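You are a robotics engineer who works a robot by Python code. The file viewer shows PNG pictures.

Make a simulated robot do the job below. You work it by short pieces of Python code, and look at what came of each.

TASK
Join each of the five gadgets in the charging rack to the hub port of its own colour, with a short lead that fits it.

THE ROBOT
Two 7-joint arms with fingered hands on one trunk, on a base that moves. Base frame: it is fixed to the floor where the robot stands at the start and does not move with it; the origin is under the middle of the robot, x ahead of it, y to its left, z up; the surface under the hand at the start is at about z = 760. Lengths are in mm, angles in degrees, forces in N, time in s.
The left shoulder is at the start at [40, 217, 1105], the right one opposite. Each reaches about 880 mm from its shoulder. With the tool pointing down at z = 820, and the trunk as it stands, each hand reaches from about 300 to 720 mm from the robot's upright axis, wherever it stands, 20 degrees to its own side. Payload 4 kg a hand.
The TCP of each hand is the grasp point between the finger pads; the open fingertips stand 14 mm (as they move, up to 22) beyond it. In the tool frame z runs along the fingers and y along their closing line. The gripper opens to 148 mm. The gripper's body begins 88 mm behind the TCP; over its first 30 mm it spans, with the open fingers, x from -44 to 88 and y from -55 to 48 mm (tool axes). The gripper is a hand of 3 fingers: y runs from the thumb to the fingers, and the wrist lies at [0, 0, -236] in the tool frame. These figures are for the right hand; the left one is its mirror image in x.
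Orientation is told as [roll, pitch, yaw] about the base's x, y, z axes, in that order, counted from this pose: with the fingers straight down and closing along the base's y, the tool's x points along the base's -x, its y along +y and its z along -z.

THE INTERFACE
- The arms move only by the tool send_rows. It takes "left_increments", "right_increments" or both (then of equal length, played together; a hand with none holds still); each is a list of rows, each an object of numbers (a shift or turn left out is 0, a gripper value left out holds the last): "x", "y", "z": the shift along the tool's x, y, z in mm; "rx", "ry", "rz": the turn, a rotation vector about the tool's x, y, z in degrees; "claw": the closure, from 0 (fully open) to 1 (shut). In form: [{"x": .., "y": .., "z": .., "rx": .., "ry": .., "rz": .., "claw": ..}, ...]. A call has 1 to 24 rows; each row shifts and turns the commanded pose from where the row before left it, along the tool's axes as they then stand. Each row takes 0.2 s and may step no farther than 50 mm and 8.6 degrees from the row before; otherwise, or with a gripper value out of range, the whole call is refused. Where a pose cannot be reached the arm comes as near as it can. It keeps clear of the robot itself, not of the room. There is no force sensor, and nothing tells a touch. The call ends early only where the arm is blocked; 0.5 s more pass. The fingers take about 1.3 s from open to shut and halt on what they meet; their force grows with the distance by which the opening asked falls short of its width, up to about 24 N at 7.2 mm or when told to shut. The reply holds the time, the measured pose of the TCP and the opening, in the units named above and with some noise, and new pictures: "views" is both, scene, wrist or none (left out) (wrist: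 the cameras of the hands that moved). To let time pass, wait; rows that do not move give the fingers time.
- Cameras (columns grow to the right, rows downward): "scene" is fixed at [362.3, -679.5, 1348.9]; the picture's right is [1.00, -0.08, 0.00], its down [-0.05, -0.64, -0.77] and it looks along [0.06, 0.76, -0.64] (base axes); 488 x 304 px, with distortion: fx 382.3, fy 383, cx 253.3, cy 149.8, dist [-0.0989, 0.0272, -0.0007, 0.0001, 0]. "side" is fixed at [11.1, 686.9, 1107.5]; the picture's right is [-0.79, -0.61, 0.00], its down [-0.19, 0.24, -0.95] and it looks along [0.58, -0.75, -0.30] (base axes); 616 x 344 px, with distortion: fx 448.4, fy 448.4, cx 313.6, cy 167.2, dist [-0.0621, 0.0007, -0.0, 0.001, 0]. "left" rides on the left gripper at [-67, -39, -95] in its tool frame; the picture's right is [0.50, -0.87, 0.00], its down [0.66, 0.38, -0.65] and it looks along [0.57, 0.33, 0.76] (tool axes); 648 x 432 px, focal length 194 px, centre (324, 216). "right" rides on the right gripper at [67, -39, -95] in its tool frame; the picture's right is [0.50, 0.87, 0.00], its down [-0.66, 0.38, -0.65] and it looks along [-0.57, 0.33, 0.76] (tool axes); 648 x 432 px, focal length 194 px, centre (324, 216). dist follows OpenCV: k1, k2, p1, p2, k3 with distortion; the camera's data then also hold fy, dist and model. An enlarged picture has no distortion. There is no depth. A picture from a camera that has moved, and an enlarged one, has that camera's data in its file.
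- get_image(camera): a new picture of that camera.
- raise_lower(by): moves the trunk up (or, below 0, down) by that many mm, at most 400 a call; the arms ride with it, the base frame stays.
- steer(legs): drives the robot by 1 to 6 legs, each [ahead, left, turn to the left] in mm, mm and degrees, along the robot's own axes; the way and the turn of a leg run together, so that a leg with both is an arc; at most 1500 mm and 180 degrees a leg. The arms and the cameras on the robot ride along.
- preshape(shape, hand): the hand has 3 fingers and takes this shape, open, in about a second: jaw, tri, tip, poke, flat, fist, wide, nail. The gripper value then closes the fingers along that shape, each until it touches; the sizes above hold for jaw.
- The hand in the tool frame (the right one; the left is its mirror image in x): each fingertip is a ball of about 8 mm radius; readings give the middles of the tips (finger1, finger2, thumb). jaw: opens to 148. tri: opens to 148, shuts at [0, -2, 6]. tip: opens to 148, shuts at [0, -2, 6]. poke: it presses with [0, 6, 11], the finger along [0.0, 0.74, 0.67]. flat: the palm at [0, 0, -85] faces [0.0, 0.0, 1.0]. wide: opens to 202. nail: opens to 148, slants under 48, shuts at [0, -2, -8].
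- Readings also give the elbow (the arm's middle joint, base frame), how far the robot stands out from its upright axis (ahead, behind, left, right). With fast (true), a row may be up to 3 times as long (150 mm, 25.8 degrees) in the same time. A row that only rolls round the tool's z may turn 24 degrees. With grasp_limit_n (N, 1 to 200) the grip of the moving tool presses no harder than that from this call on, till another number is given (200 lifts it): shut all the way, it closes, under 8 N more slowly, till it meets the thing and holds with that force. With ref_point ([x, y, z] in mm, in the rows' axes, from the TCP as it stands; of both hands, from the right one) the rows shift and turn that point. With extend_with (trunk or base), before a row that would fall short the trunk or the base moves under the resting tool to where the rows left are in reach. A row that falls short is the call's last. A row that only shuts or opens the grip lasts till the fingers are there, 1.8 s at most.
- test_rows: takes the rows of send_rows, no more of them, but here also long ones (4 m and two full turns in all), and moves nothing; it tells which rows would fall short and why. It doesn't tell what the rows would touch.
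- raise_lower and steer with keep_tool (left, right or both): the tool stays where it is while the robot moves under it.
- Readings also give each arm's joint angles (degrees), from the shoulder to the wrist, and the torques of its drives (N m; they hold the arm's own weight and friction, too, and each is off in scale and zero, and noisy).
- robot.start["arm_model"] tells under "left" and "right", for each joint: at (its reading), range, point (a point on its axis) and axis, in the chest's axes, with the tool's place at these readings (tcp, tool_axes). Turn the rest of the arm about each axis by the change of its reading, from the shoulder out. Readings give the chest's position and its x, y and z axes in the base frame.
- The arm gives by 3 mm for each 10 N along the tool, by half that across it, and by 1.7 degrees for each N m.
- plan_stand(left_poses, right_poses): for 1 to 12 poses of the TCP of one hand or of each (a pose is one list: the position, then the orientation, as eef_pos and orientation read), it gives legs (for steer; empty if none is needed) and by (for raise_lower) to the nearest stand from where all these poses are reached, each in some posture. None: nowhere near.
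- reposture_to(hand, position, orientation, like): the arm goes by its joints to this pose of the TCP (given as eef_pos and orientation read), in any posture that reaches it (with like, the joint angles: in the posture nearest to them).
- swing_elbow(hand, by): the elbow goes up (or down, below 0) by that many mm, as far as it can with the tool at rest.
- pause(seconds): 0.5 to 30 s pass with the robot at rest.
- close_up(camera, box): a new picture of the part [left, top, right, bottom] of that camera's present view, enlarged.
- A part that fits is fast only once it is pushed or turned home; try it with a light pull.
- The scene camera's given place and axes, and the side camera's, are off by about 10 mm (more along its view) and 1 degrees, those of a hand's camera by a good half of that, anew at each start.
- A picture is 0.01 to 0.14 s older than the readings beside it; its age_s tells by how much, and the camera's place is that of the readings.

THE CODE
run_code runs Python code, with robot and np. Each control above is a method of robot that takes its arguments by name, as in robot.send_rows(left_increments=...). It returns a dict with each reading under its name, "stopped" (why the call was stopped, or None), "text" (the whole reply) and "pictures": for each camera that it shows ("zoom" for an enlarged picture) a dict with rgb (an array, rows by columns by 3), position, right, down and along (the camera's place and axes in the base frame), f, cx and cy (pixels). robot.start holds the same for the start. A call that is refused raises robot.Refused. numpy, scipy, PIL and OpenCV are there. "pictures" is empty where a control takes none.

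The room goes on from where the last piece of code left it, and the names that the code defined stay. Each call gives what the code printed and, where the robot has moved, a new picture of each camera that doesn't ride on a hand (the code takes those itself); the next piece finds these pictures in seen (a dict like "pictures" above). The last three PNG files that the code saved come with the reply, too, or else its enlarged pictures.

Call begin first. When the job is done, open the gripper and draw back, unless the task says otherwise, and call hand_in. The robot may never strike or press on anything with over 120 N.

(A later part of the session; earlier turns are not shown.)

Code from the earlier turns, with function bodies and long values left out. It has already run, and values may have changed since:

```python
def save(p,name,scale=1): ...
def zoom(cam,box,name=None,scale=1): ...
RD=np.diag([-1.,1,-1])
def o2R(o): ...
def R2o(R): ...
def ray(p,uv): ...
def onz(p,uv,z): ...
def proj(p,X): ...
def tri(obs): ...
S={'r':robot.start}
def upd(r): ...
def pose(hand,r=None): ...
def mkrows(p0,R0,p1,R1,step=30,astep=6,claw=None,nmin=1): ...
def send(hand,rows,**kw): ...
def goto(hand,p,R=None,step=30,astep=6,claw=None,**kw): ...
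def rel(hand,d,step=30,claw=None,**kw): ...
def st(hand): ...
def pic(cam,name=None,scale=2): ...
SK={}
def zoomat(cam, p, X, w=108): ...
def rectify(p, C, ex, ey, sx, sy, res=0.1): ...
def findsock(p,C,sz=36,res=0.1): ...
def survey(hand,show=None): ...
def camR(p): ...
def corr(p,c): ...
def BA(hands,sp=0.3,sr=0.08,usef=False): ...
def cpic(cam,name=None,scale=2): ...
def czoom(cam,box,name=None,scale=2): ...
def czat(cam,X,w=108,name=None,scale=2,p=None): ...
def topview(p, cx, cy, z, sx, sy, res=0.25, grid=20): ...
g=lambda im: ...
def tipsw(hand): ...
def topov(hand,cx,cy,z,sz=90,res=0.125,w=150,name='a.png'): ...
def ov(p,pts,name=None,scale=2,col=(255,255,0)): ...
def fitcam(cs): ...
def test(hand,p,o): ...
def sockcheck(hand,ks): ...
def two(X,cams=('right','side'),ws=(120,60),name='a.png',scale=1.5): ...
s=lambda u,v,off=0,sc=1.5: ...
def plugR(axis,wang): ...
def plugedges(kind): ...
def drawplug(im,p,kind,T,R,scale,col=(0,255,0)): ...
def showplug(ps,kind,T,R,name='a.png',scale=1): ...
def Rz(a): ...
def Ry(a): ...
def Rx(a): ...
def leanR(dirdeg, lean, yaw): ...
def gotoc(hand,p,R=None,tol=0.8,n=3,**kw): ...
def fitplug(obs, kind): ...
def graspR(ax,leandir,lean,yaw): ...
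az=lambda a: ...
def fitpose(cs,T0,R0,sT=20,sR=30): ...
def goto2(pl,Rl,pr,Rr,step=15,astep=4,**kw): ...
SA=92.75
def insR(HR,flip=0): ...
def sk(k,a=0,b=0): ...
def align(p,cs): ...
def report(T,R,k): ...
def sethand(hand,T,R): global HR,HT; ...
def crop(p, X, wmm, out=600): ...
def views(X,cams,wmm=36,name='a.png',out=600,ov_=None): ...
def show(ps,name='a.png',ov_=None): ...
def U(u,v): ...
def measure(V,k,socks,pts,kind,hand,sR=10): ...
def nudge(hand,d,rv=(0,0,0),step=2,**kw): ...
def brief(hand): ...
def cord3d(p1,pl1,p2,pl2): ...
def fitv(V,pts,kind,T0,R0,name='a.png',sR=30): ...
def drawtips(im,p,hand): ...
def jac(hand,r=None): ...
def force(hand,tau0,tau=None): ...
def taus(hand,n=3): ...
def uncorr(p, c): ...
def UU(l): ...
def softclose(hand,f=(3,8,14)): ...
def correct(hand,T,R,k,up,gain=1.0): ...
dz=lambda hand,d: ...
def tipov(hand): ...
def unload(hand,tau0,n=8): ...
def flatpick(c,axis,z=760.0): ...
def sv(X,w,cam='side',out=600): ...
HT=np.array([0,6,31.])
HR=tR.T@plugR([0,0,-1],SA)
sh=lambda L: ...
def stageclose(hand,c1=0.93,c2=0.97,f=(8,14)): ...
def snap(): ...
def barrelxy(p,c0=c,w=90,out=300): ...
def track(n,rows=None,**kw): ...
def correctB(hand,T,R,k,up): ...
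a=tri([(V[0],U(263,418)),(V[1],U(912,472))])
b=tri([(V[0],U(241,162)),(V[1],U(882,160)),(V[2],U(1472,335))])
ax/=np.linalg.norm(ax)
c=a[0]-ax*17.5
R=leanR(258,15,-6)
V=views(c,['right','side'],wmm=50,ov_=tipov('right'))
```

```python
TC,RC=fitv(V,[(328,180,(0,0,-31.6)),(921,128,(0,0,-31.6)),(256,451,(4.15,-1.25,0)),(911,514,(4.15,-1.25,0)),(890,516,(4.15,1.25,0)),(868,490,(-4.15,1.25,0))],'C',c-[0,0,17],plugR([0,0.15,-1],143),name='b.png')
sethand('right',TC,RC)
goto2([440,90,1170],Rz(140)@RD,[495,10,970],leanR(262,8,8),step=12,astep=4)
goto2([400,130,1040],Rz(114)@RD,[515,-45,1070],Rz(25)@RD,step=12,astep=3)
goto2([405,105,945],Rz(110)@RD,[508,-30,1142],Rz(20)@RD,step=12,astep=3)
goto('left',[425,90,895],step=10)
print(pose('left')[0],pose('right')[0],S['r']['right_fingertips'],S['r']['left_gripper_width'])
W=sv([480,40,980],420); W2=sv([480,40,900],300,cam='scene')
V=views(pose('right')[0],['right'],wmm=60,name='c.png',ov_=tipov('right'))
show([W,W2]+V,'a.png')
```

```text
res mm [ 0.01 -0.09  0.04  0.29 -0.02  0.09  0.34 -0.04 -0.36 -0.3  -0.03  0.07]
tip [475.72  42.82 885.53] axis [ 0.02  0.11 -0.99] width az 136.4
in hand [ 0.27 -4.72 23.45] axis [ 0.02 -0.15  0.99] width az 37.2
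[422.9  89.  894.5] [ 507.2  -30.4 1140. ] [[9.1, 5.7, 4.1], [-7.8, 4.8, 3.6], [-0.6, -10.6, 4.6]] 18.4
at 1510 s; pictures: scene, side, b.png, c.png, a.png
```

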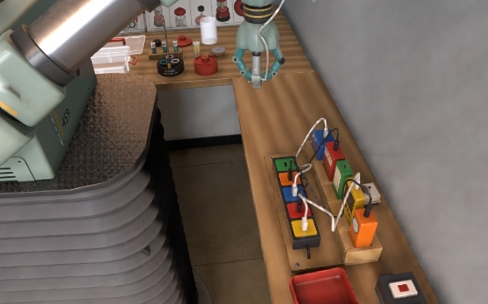

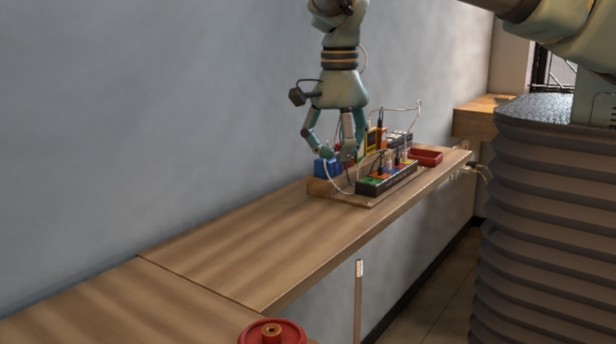

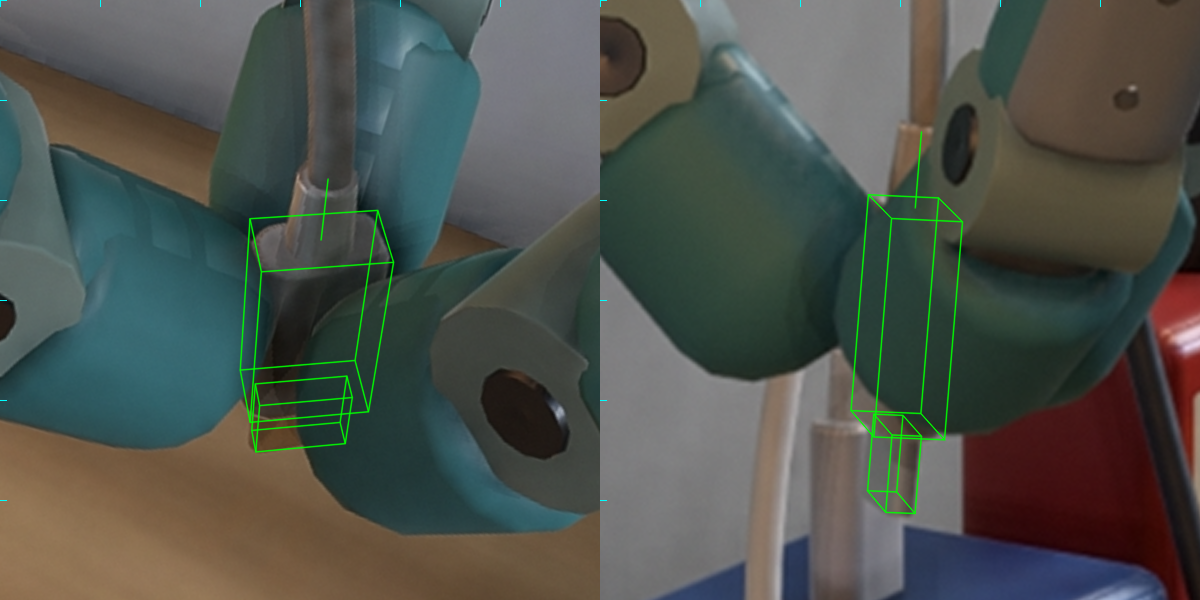

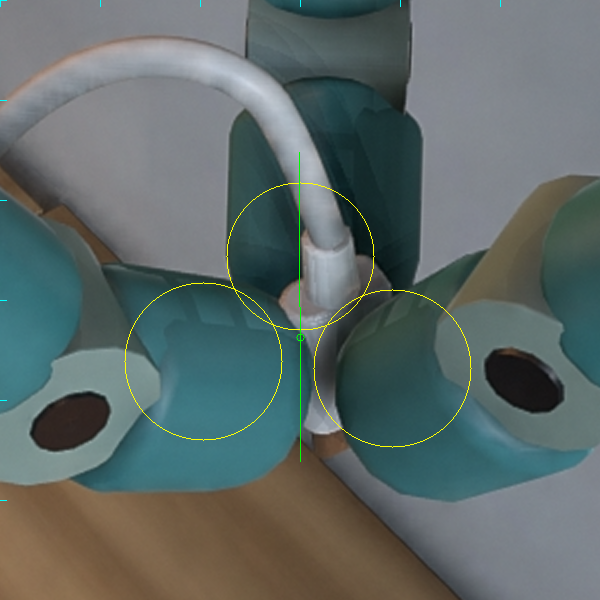

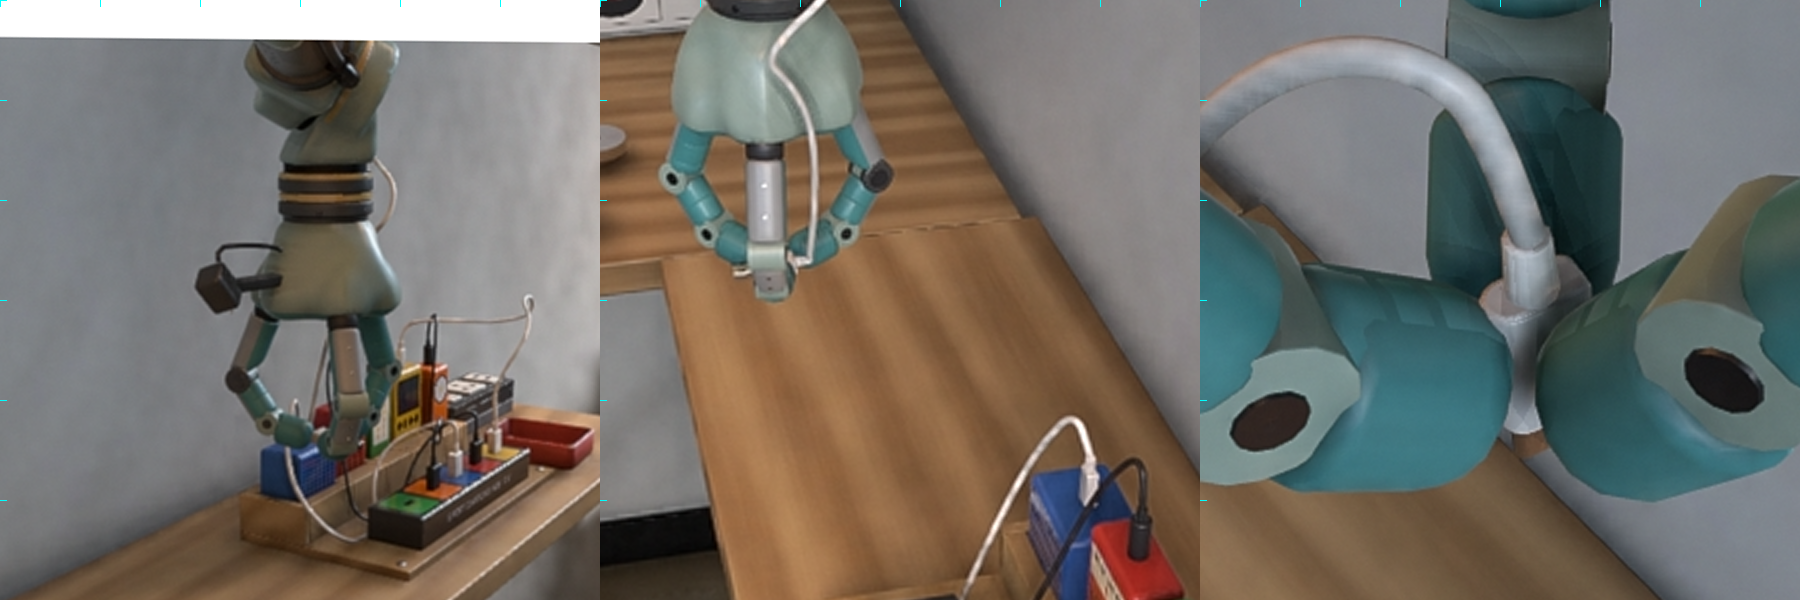

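```python
goto('left',[445,80,865],step=8)
send('left',[{'claw':0.8},{'claw':0.6},{'claw':0.4}]); upd(robot.pause(seconds=1.5))
goto('left',[410,140,900],step=15)
upd(robot.preshape(shape='tip',hand='left'))
send('left',[{'claw':0.6}]); upd(robot.pause(seconds=1.5))
W=sv([495,20,860],200); W2=sv([495,20,860],200,cam='scene')
V=views(pose('right')[0],['right'],wmm=60,name='c.png',ov_=tipov('right'))
show([W,W2]+V,'a.png')
```

```text
at 1522 s; pictures: scene, side, c.png, a.png
```

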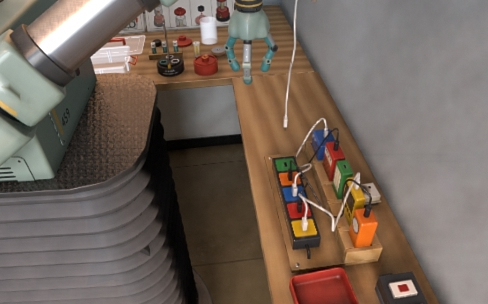

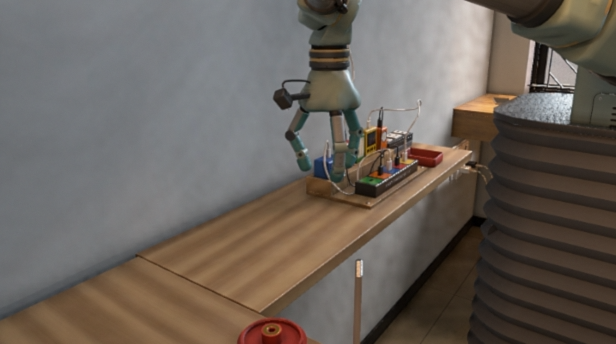

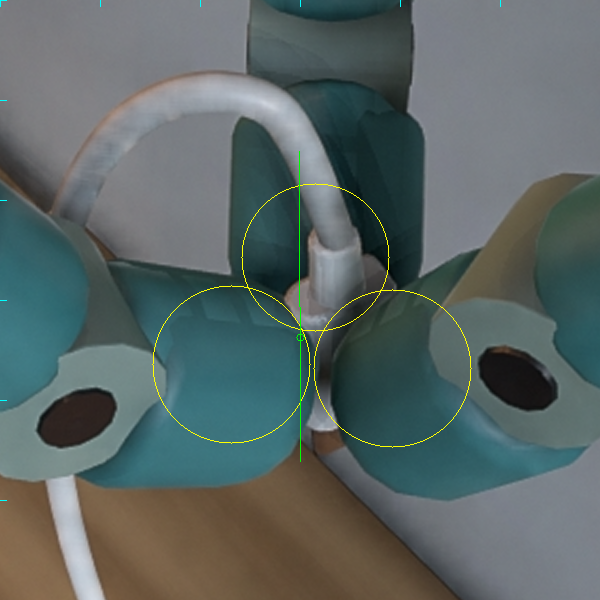

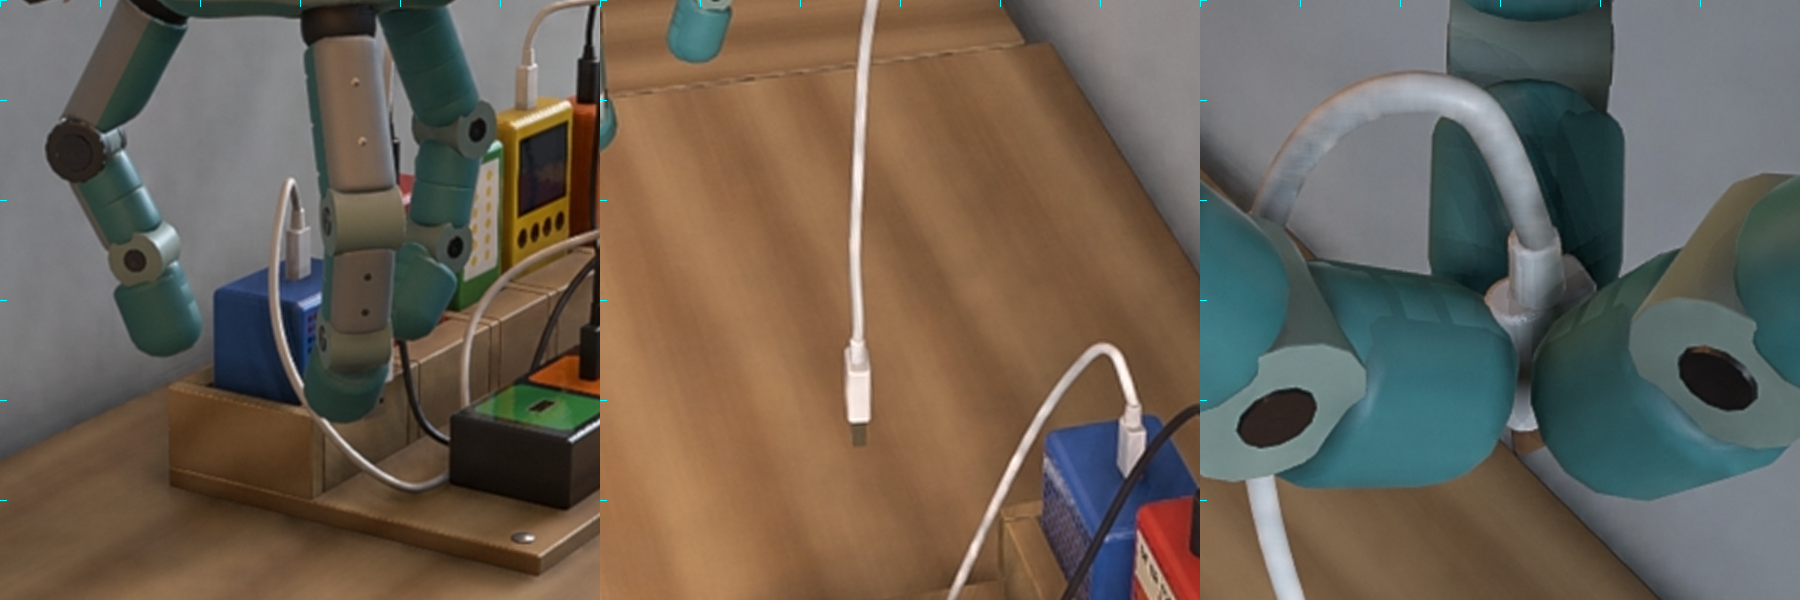

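```python
goto('left',[400,70,905],Rz(170)@RD,step=20,astep=8)
X=np.array([478,12,838.])
V=views(X,['left','side','scene'],wmm=80)
```

```text
at 1524 s; pictures: scene, side, a.png
```

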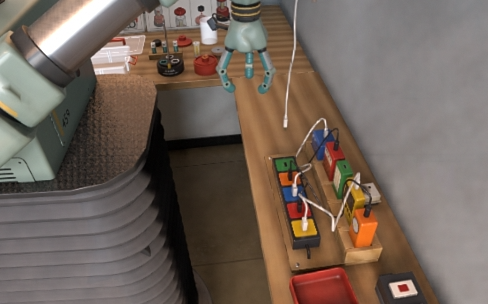

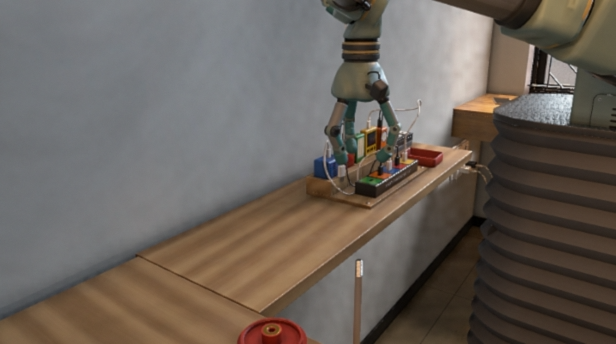

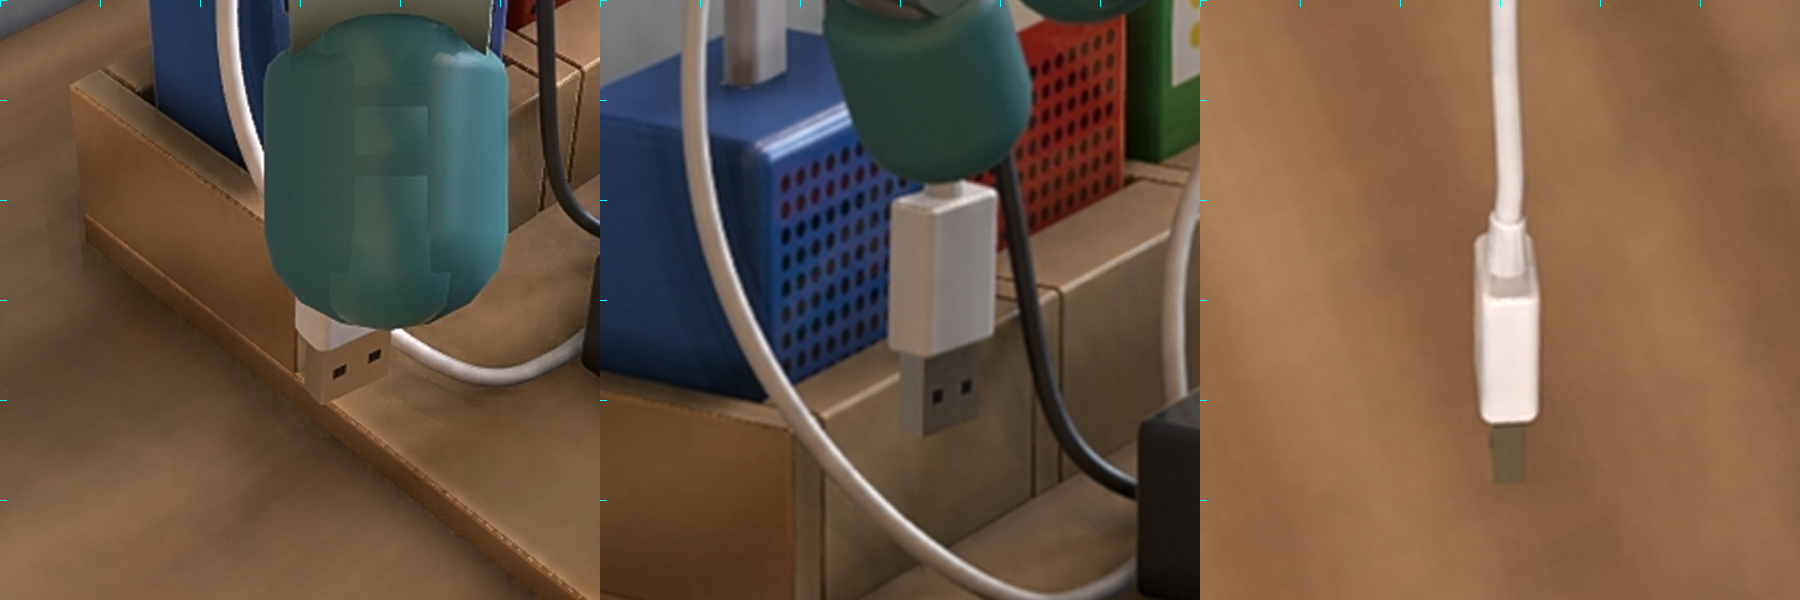

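```python
TA,RA=fitv(V,[(923,437,(6,-2.25,0)),(899,431,(6,2.25,0)),(977,420,(-6,-2.25,0)),(1493,482,(-6,-2.25,0)),(1526,482,(-6,2.25,0)),(1507,218,(0,0,-39.5)),(323,404,(6,-2.25,0)),(388,372,(-6,-2.25,0)),(932,210,(7,-3.3,-32))],'A',X-[0,0,18],plugR([0,0,-1],85),name='b.png')
w=np.degrees(np.arctan2(RA[1,0],RA[0,0])); RL=leanR(w+115,22,w+90)
cA=TA-23*RA[:,2]+1.0*az(w)
print(w,cA,test('left',cA-6*RL[:,2],RL)['text'][:300])
goto('left',cA-6*RL[:,2]+70*az(w+115)+[0,0,30],RL,step=15,astep=5)
goto('left',cA-6*RL[:,2]+40*az(w+115),RL,step=10)
V=views(cA,['left','side','scene'],wmm=70,ov_=tipov('left'))
```

```text
res mm [ 0.12  0.03 -0.2  -0.09  0.16 -0.36 -0.01  0.14  0.06 -0.18  0.03  0.18 -0.18  0.24  0.06  0.04 -0.03  0.09]
tip [477.16   4.17 818.32] axis [-0.    0.05 -1.  ] width az 86.5
86.49665968868841 [477.25   4.12 841.3 ] every row is in reach
left fingertips at the last pose, as now bent (base frame): [[448.0, -12.0, 827.0], [508.0, -17.0, 849.0], [480.0, 41.0, 847.0]]
at 1528 s; pictures: scene, side, b.png, a.png
```

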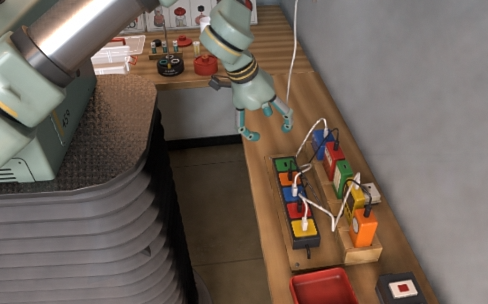

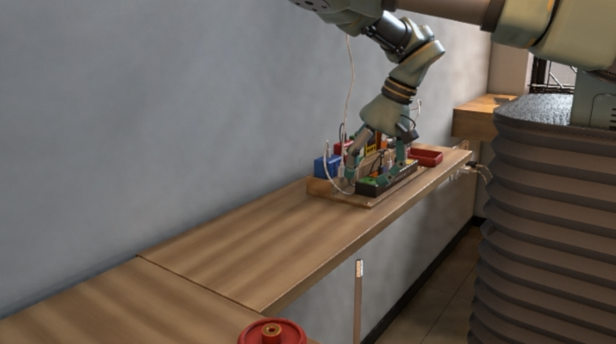

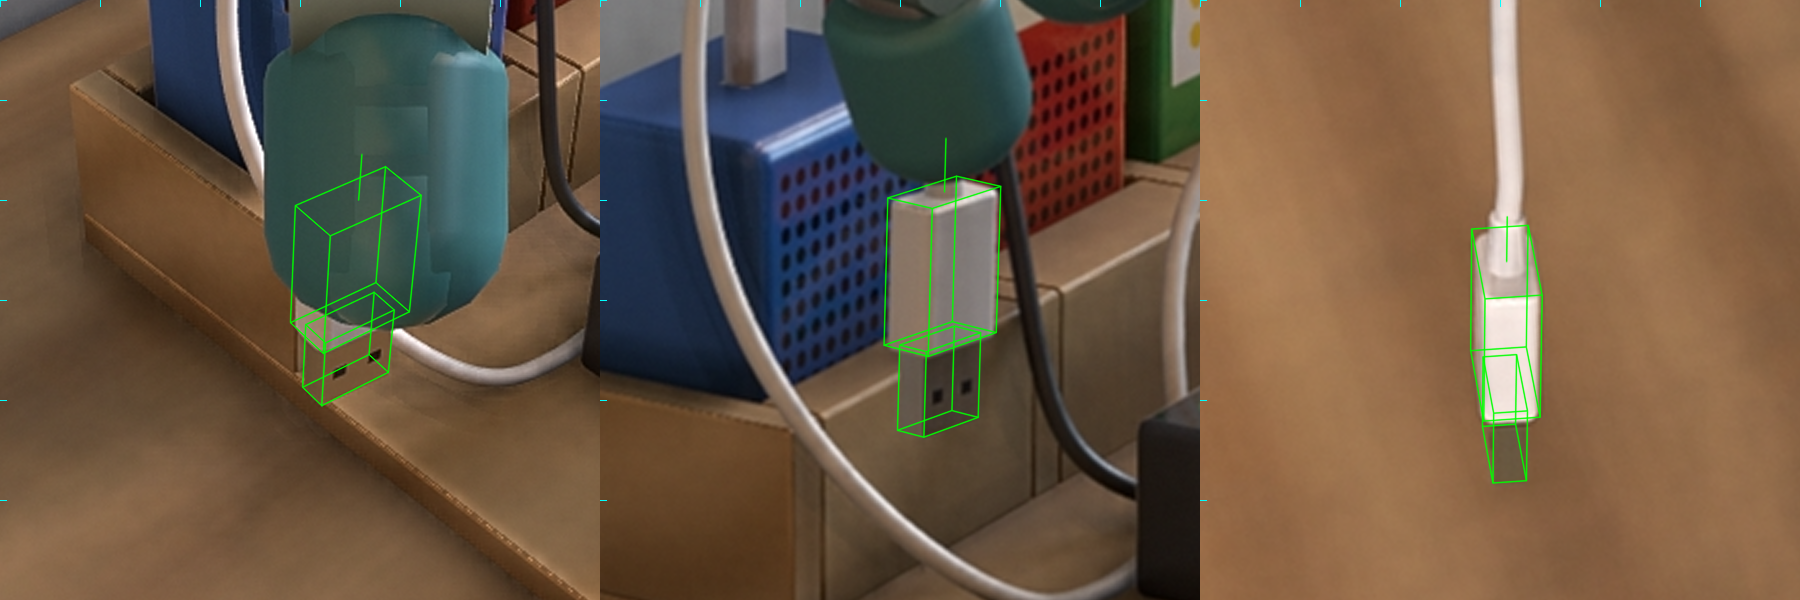

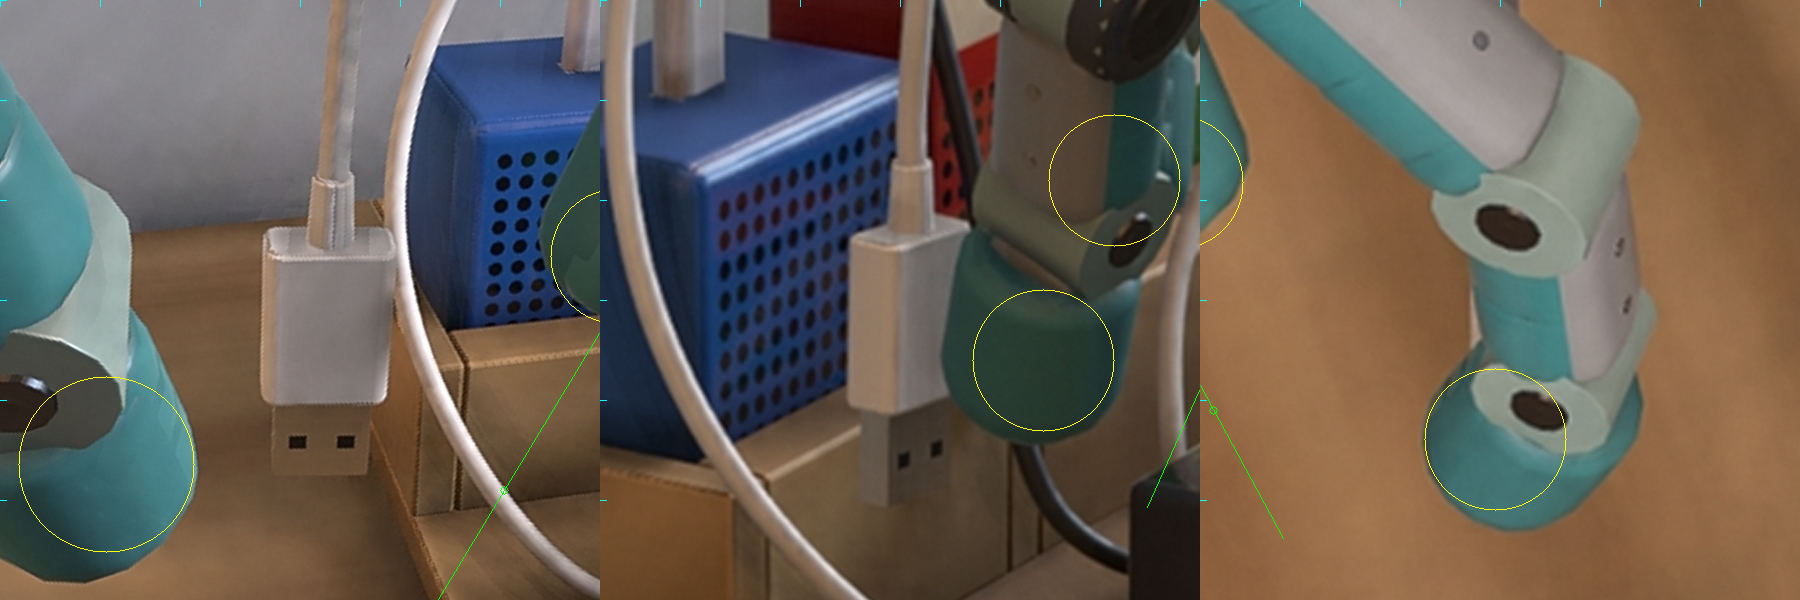

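```python
TA,RA=fitv(V,[(889,506,(6,-2.25,0)),(861,499,(6,2.25,0)),(949,487,(-6,-2.25,0)),(912,163,(0,0,-39.5)),(333,179,(0,0,-39.5)),(272,472,(6,-2.25,0)),(367,474,(-6,-2.25,0))],'A',TA,RA,name='b.png')
cA=TA-23*RA[:,2]+1.0*az(w)
goto('left',cA-6*RL[:,2]+12*az(w+115),RL,step=7,claw=0.66)
gotoc('left',cA-6*RL[:,2],RL,step=4,tol=0.7)
send('left',[{'claw':0.72},{'claw':0.79}],grasp_limit_n=3); upd(robot.pause(seconds=0.6))
print(tipsw('left').mean(0),cA)
V=views(cA,['left','side','scene'],wmm=60,ov_=tipov('left'))
```

```text
res mm [ 0.04  0.08 -0.2   0.02  0.37 -0.34 -0.04  0.55  0.25 -0.16 -0.14  0.11 -0.16 -0.31]
tip [477.95   1.85 816.73] axis [-0.01  0.05 -1.  ] width az 86.0
[477.72   0.03 839.41] [478.29   1.75 839.7 ]
at 1534 s; pictures: scene, side, b.png, a.png
```

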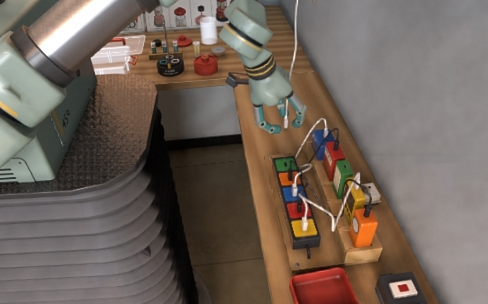

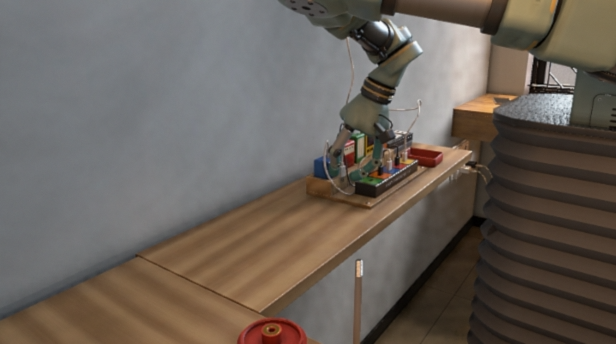

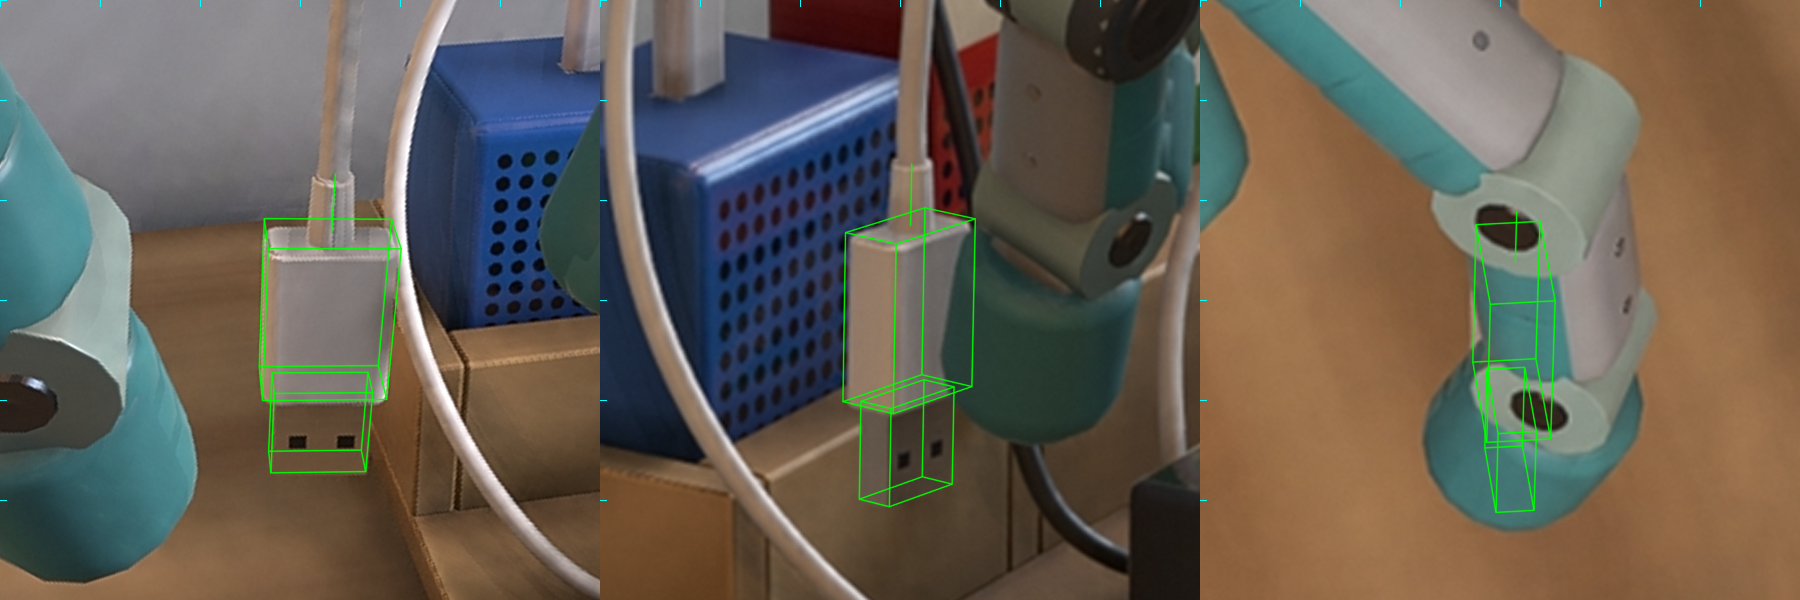

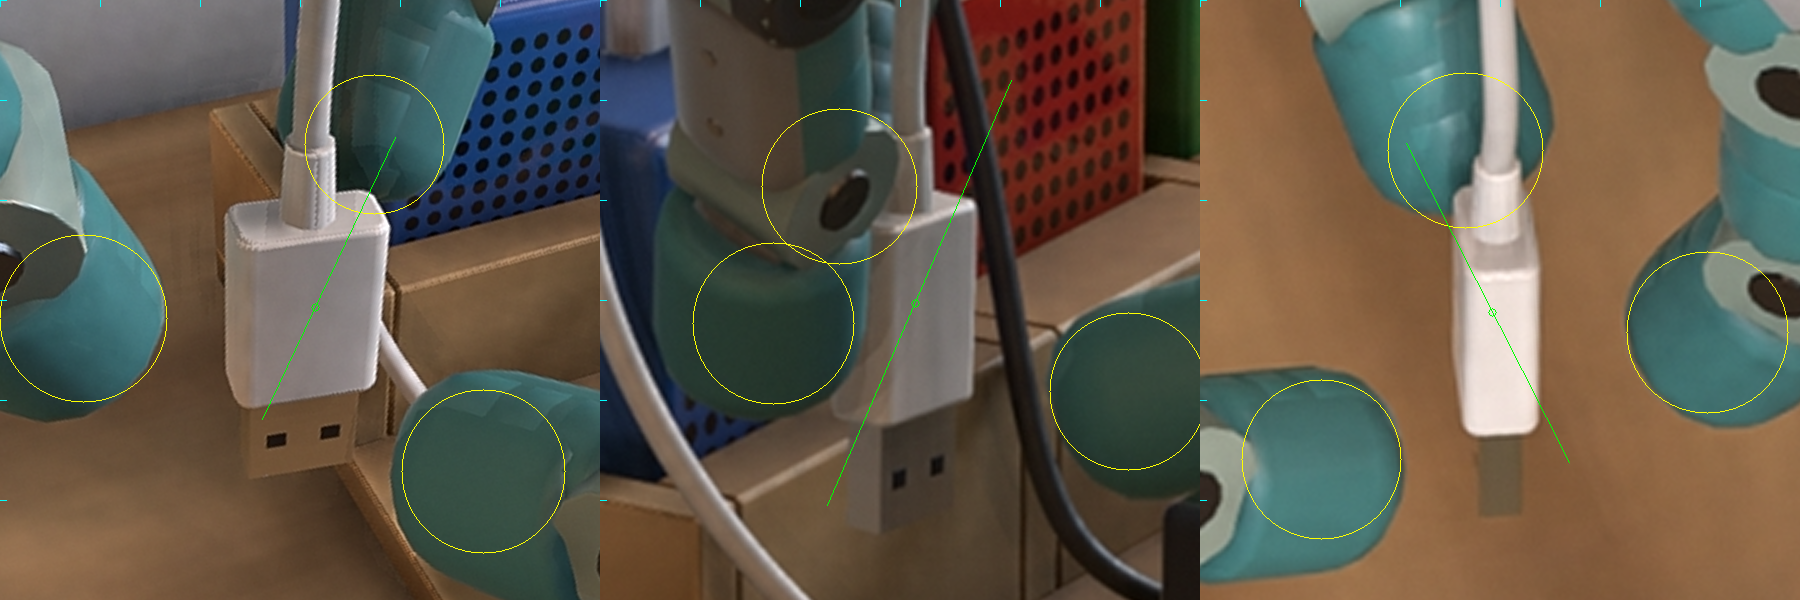

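```python
send('left',[dz('left',[0.4,1.8,0.6]),{}])
send('left',[{'claw':0.97}],grasp_limit_n=3); print(S['r']['left_gripper_width'],S['r']['left_fingertips'])
send('left',[{},{}],grasp_limit_n=10); print(S['r']['left_gripper_width'],S['r']['left_fingertips'])
V=views(cA,['left','side','scene'],wmm=60,ov_=tipov('left'))
V2=views(pose('right')[0],['right'],wmm=60,name='b.png',ov_=tipov('right'))
```

```text
11.6 [[-9.8, 6.1, 4.6], [9.8, 6.3, 4.9], [-0.3, -11.9, 4.4]]
12.0 [[-8.6, 5.7, 3.7], [8.5, 4.5, 4.3], [0.1, -11.0, 4.4]]
at 1537 s; pictures: scene, side, a.png, b.png
```

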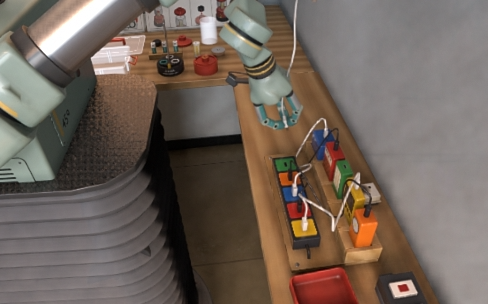

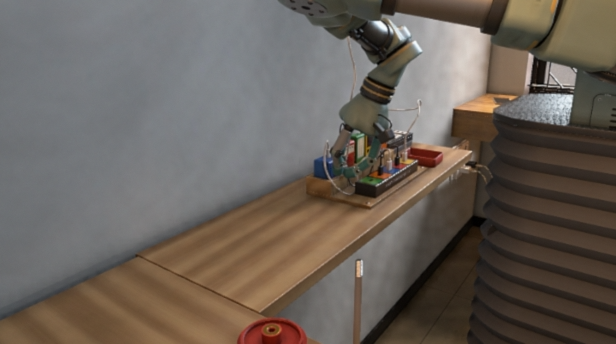

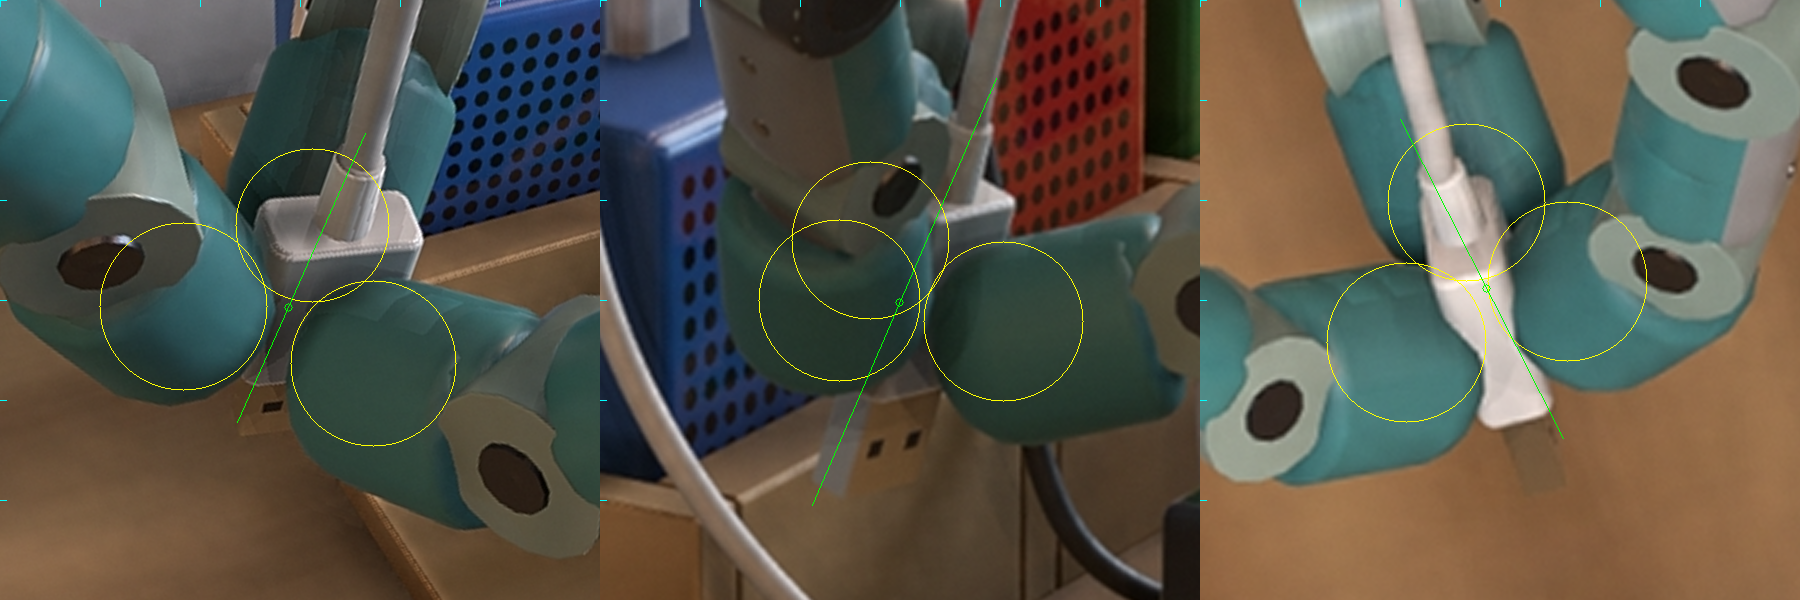

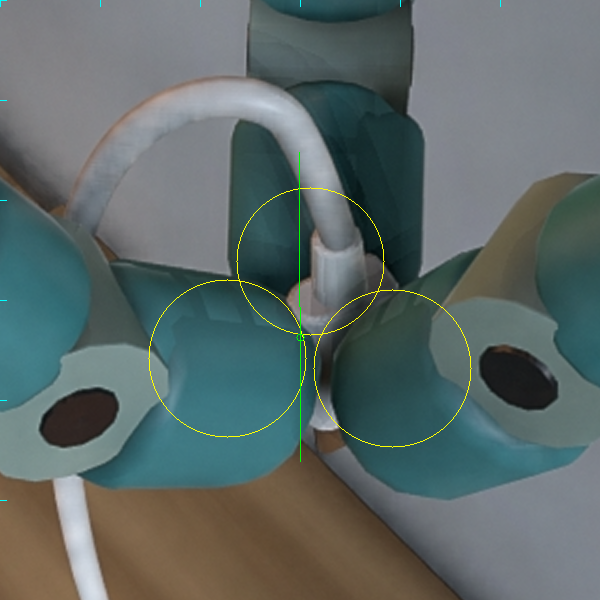

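```python
Rg=plugR([0,0,-1],SA)@HR.T; pR=SK['gG']+[0,0,14]-Rg@HT; print(R2o(Rg),pR)
goto2([450,50,930],leanR(200,10,160),[512,-50,1130],Rz(10)@RD,step=15,astep=4)
goto2([450,80,1020],Rz(125)@RD,[540,-130,1080],Rz(-25)@RD,step=15,astep=4)
goto2([475,45,1050],Rz(110)@RD,pR+[0,0,90],Rg,step=15,astep=4)
print(pose('left')[0],pose('right')[0],S['r']['right_joint angles'])
W=sv([520,-90,950],380); W2=sv([520,-90,930],380,cam='scene'); W3=crop(cpic('left'),[540,-120,930],300,600)
show([W,W2,W3],'a.png')
```

```text
[  8.72  -0.91 -49.86] [ 560.92 -179.85  902.6 ]
[ 475.4   44.2 1050.9] [ 561.1 -180.8  993.7] [92.7, 14.3, -70.3, 81.9, -141.8, 129.0, 159.7]
at 1545 s; pictures: scene, side, a.png
```

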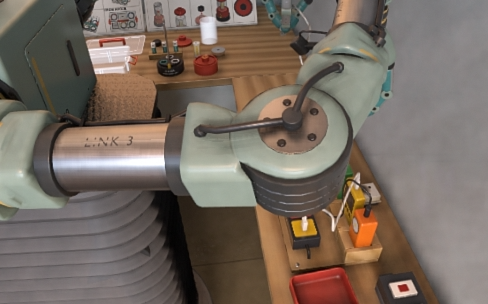

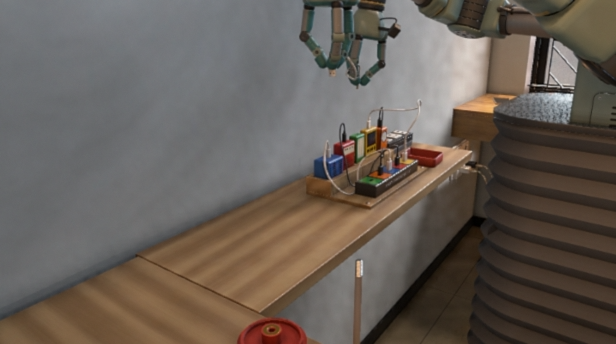

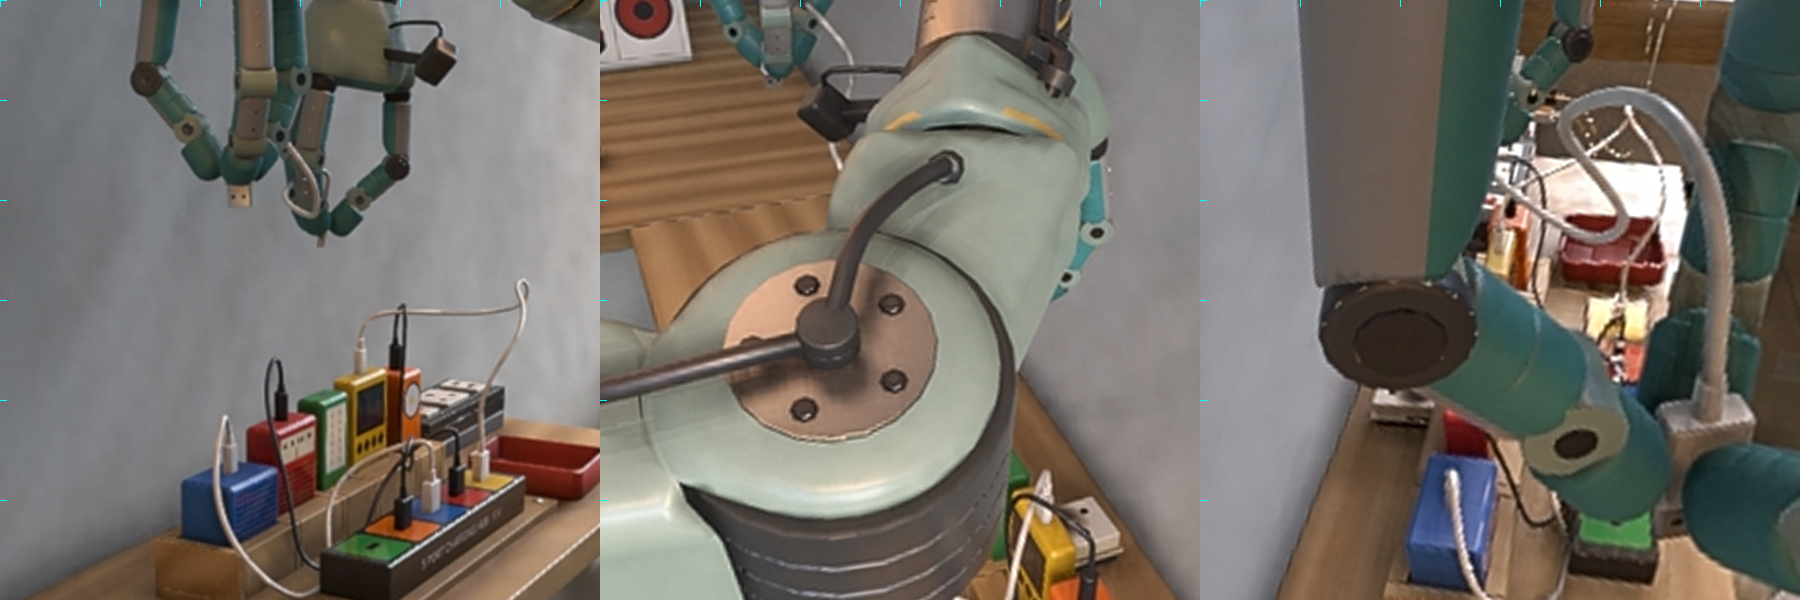

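```python
goto2([475,35,1010],Rz(122)@RD,pR+[0,0,30],Rg,step=10,astep=3)
goto2([475,30,990],Rz(122)@RD,pR,Rg,step=6,astep=3)
print(pose('left')[0],pose('right')[0],S['r']['right_joint angles'])
V=views(SK['gG']+[0,0,12],['left','side','right'],wmm=50)
W=sv([540,-130,920],240); W3=crop(cpic('left'),[540,-120,910],240,600); show([W,W3],'b.png')
```

```text
[475.5  28.8 988.7] [ 561.7 -182.2  902.8] [82.3, 15.7, -71.1, 86.0, -146.0, 122.0, 164.3]
at 1549 s; pictures: scene, side, a.png, b.png
```

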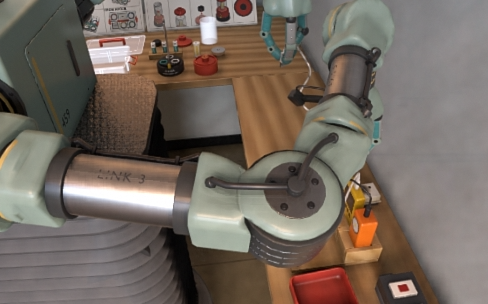

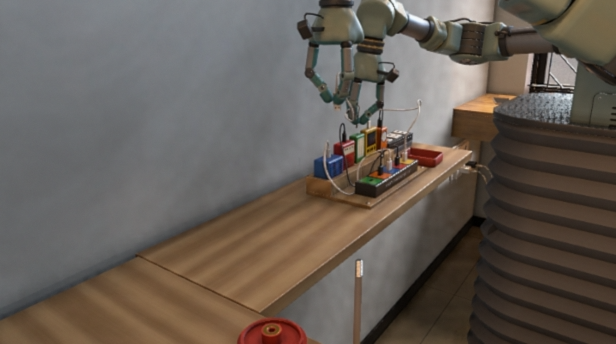

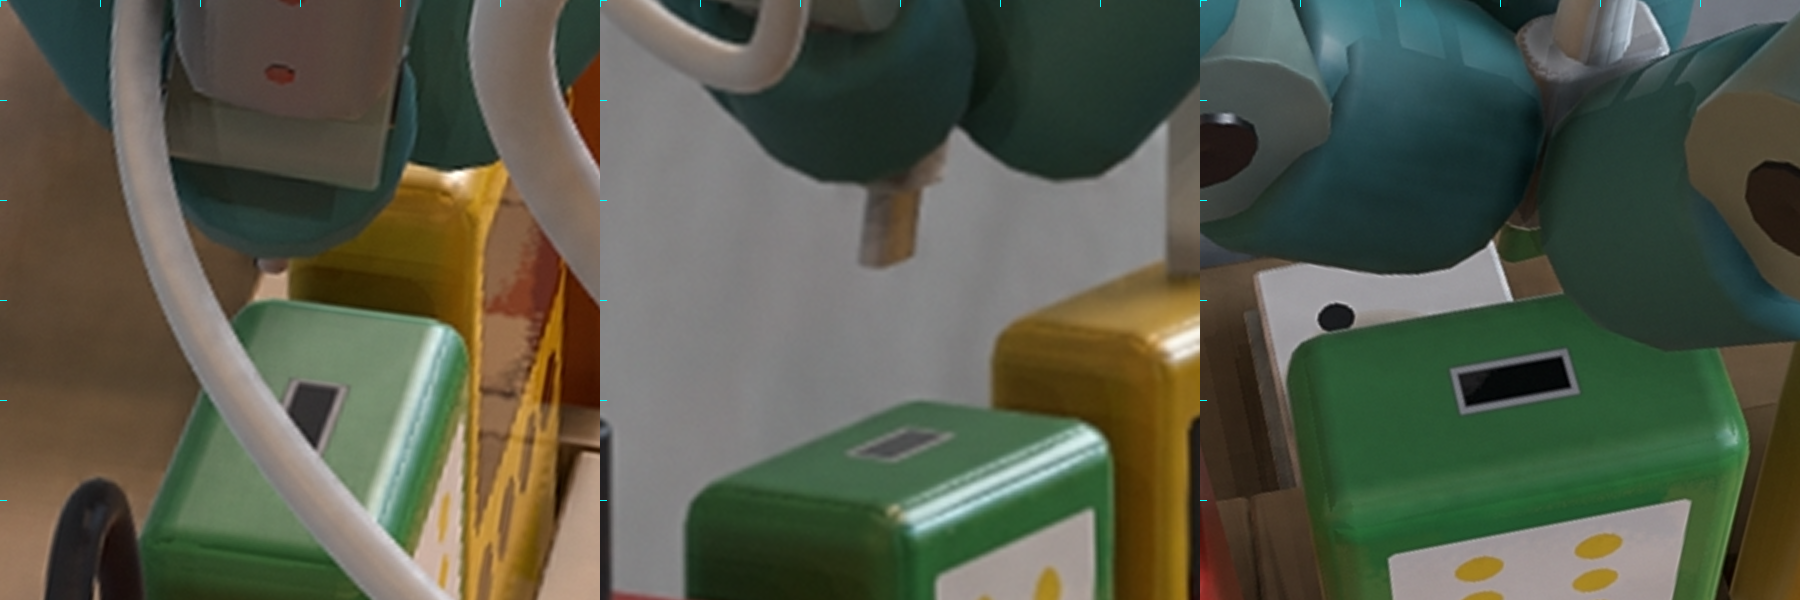

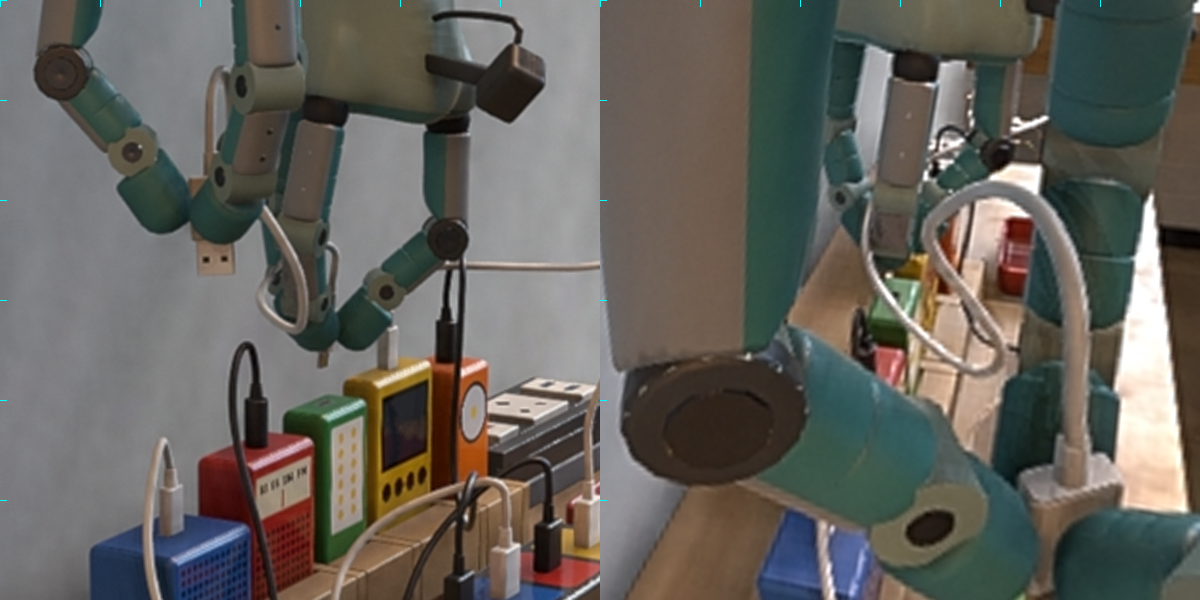

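```python
V=views(SK['gG']+[0,0,12],['side'],wmm=32,name='b.png')+views(SK['gG']+[0,0,25],['right'],wmm=52,name='b.png')+views(SK['gG']+[0,0,12],['left'],wmm=32,name='b.png')
tp,tR=pose('right')
show(V,'b.png',lambda im,p:drawplug(im,p,'C',tp+tR@HT,tR@HR,1)); show(V,'a.png')
```

```text
at 1549 s; pictures: b.png, a.png
```

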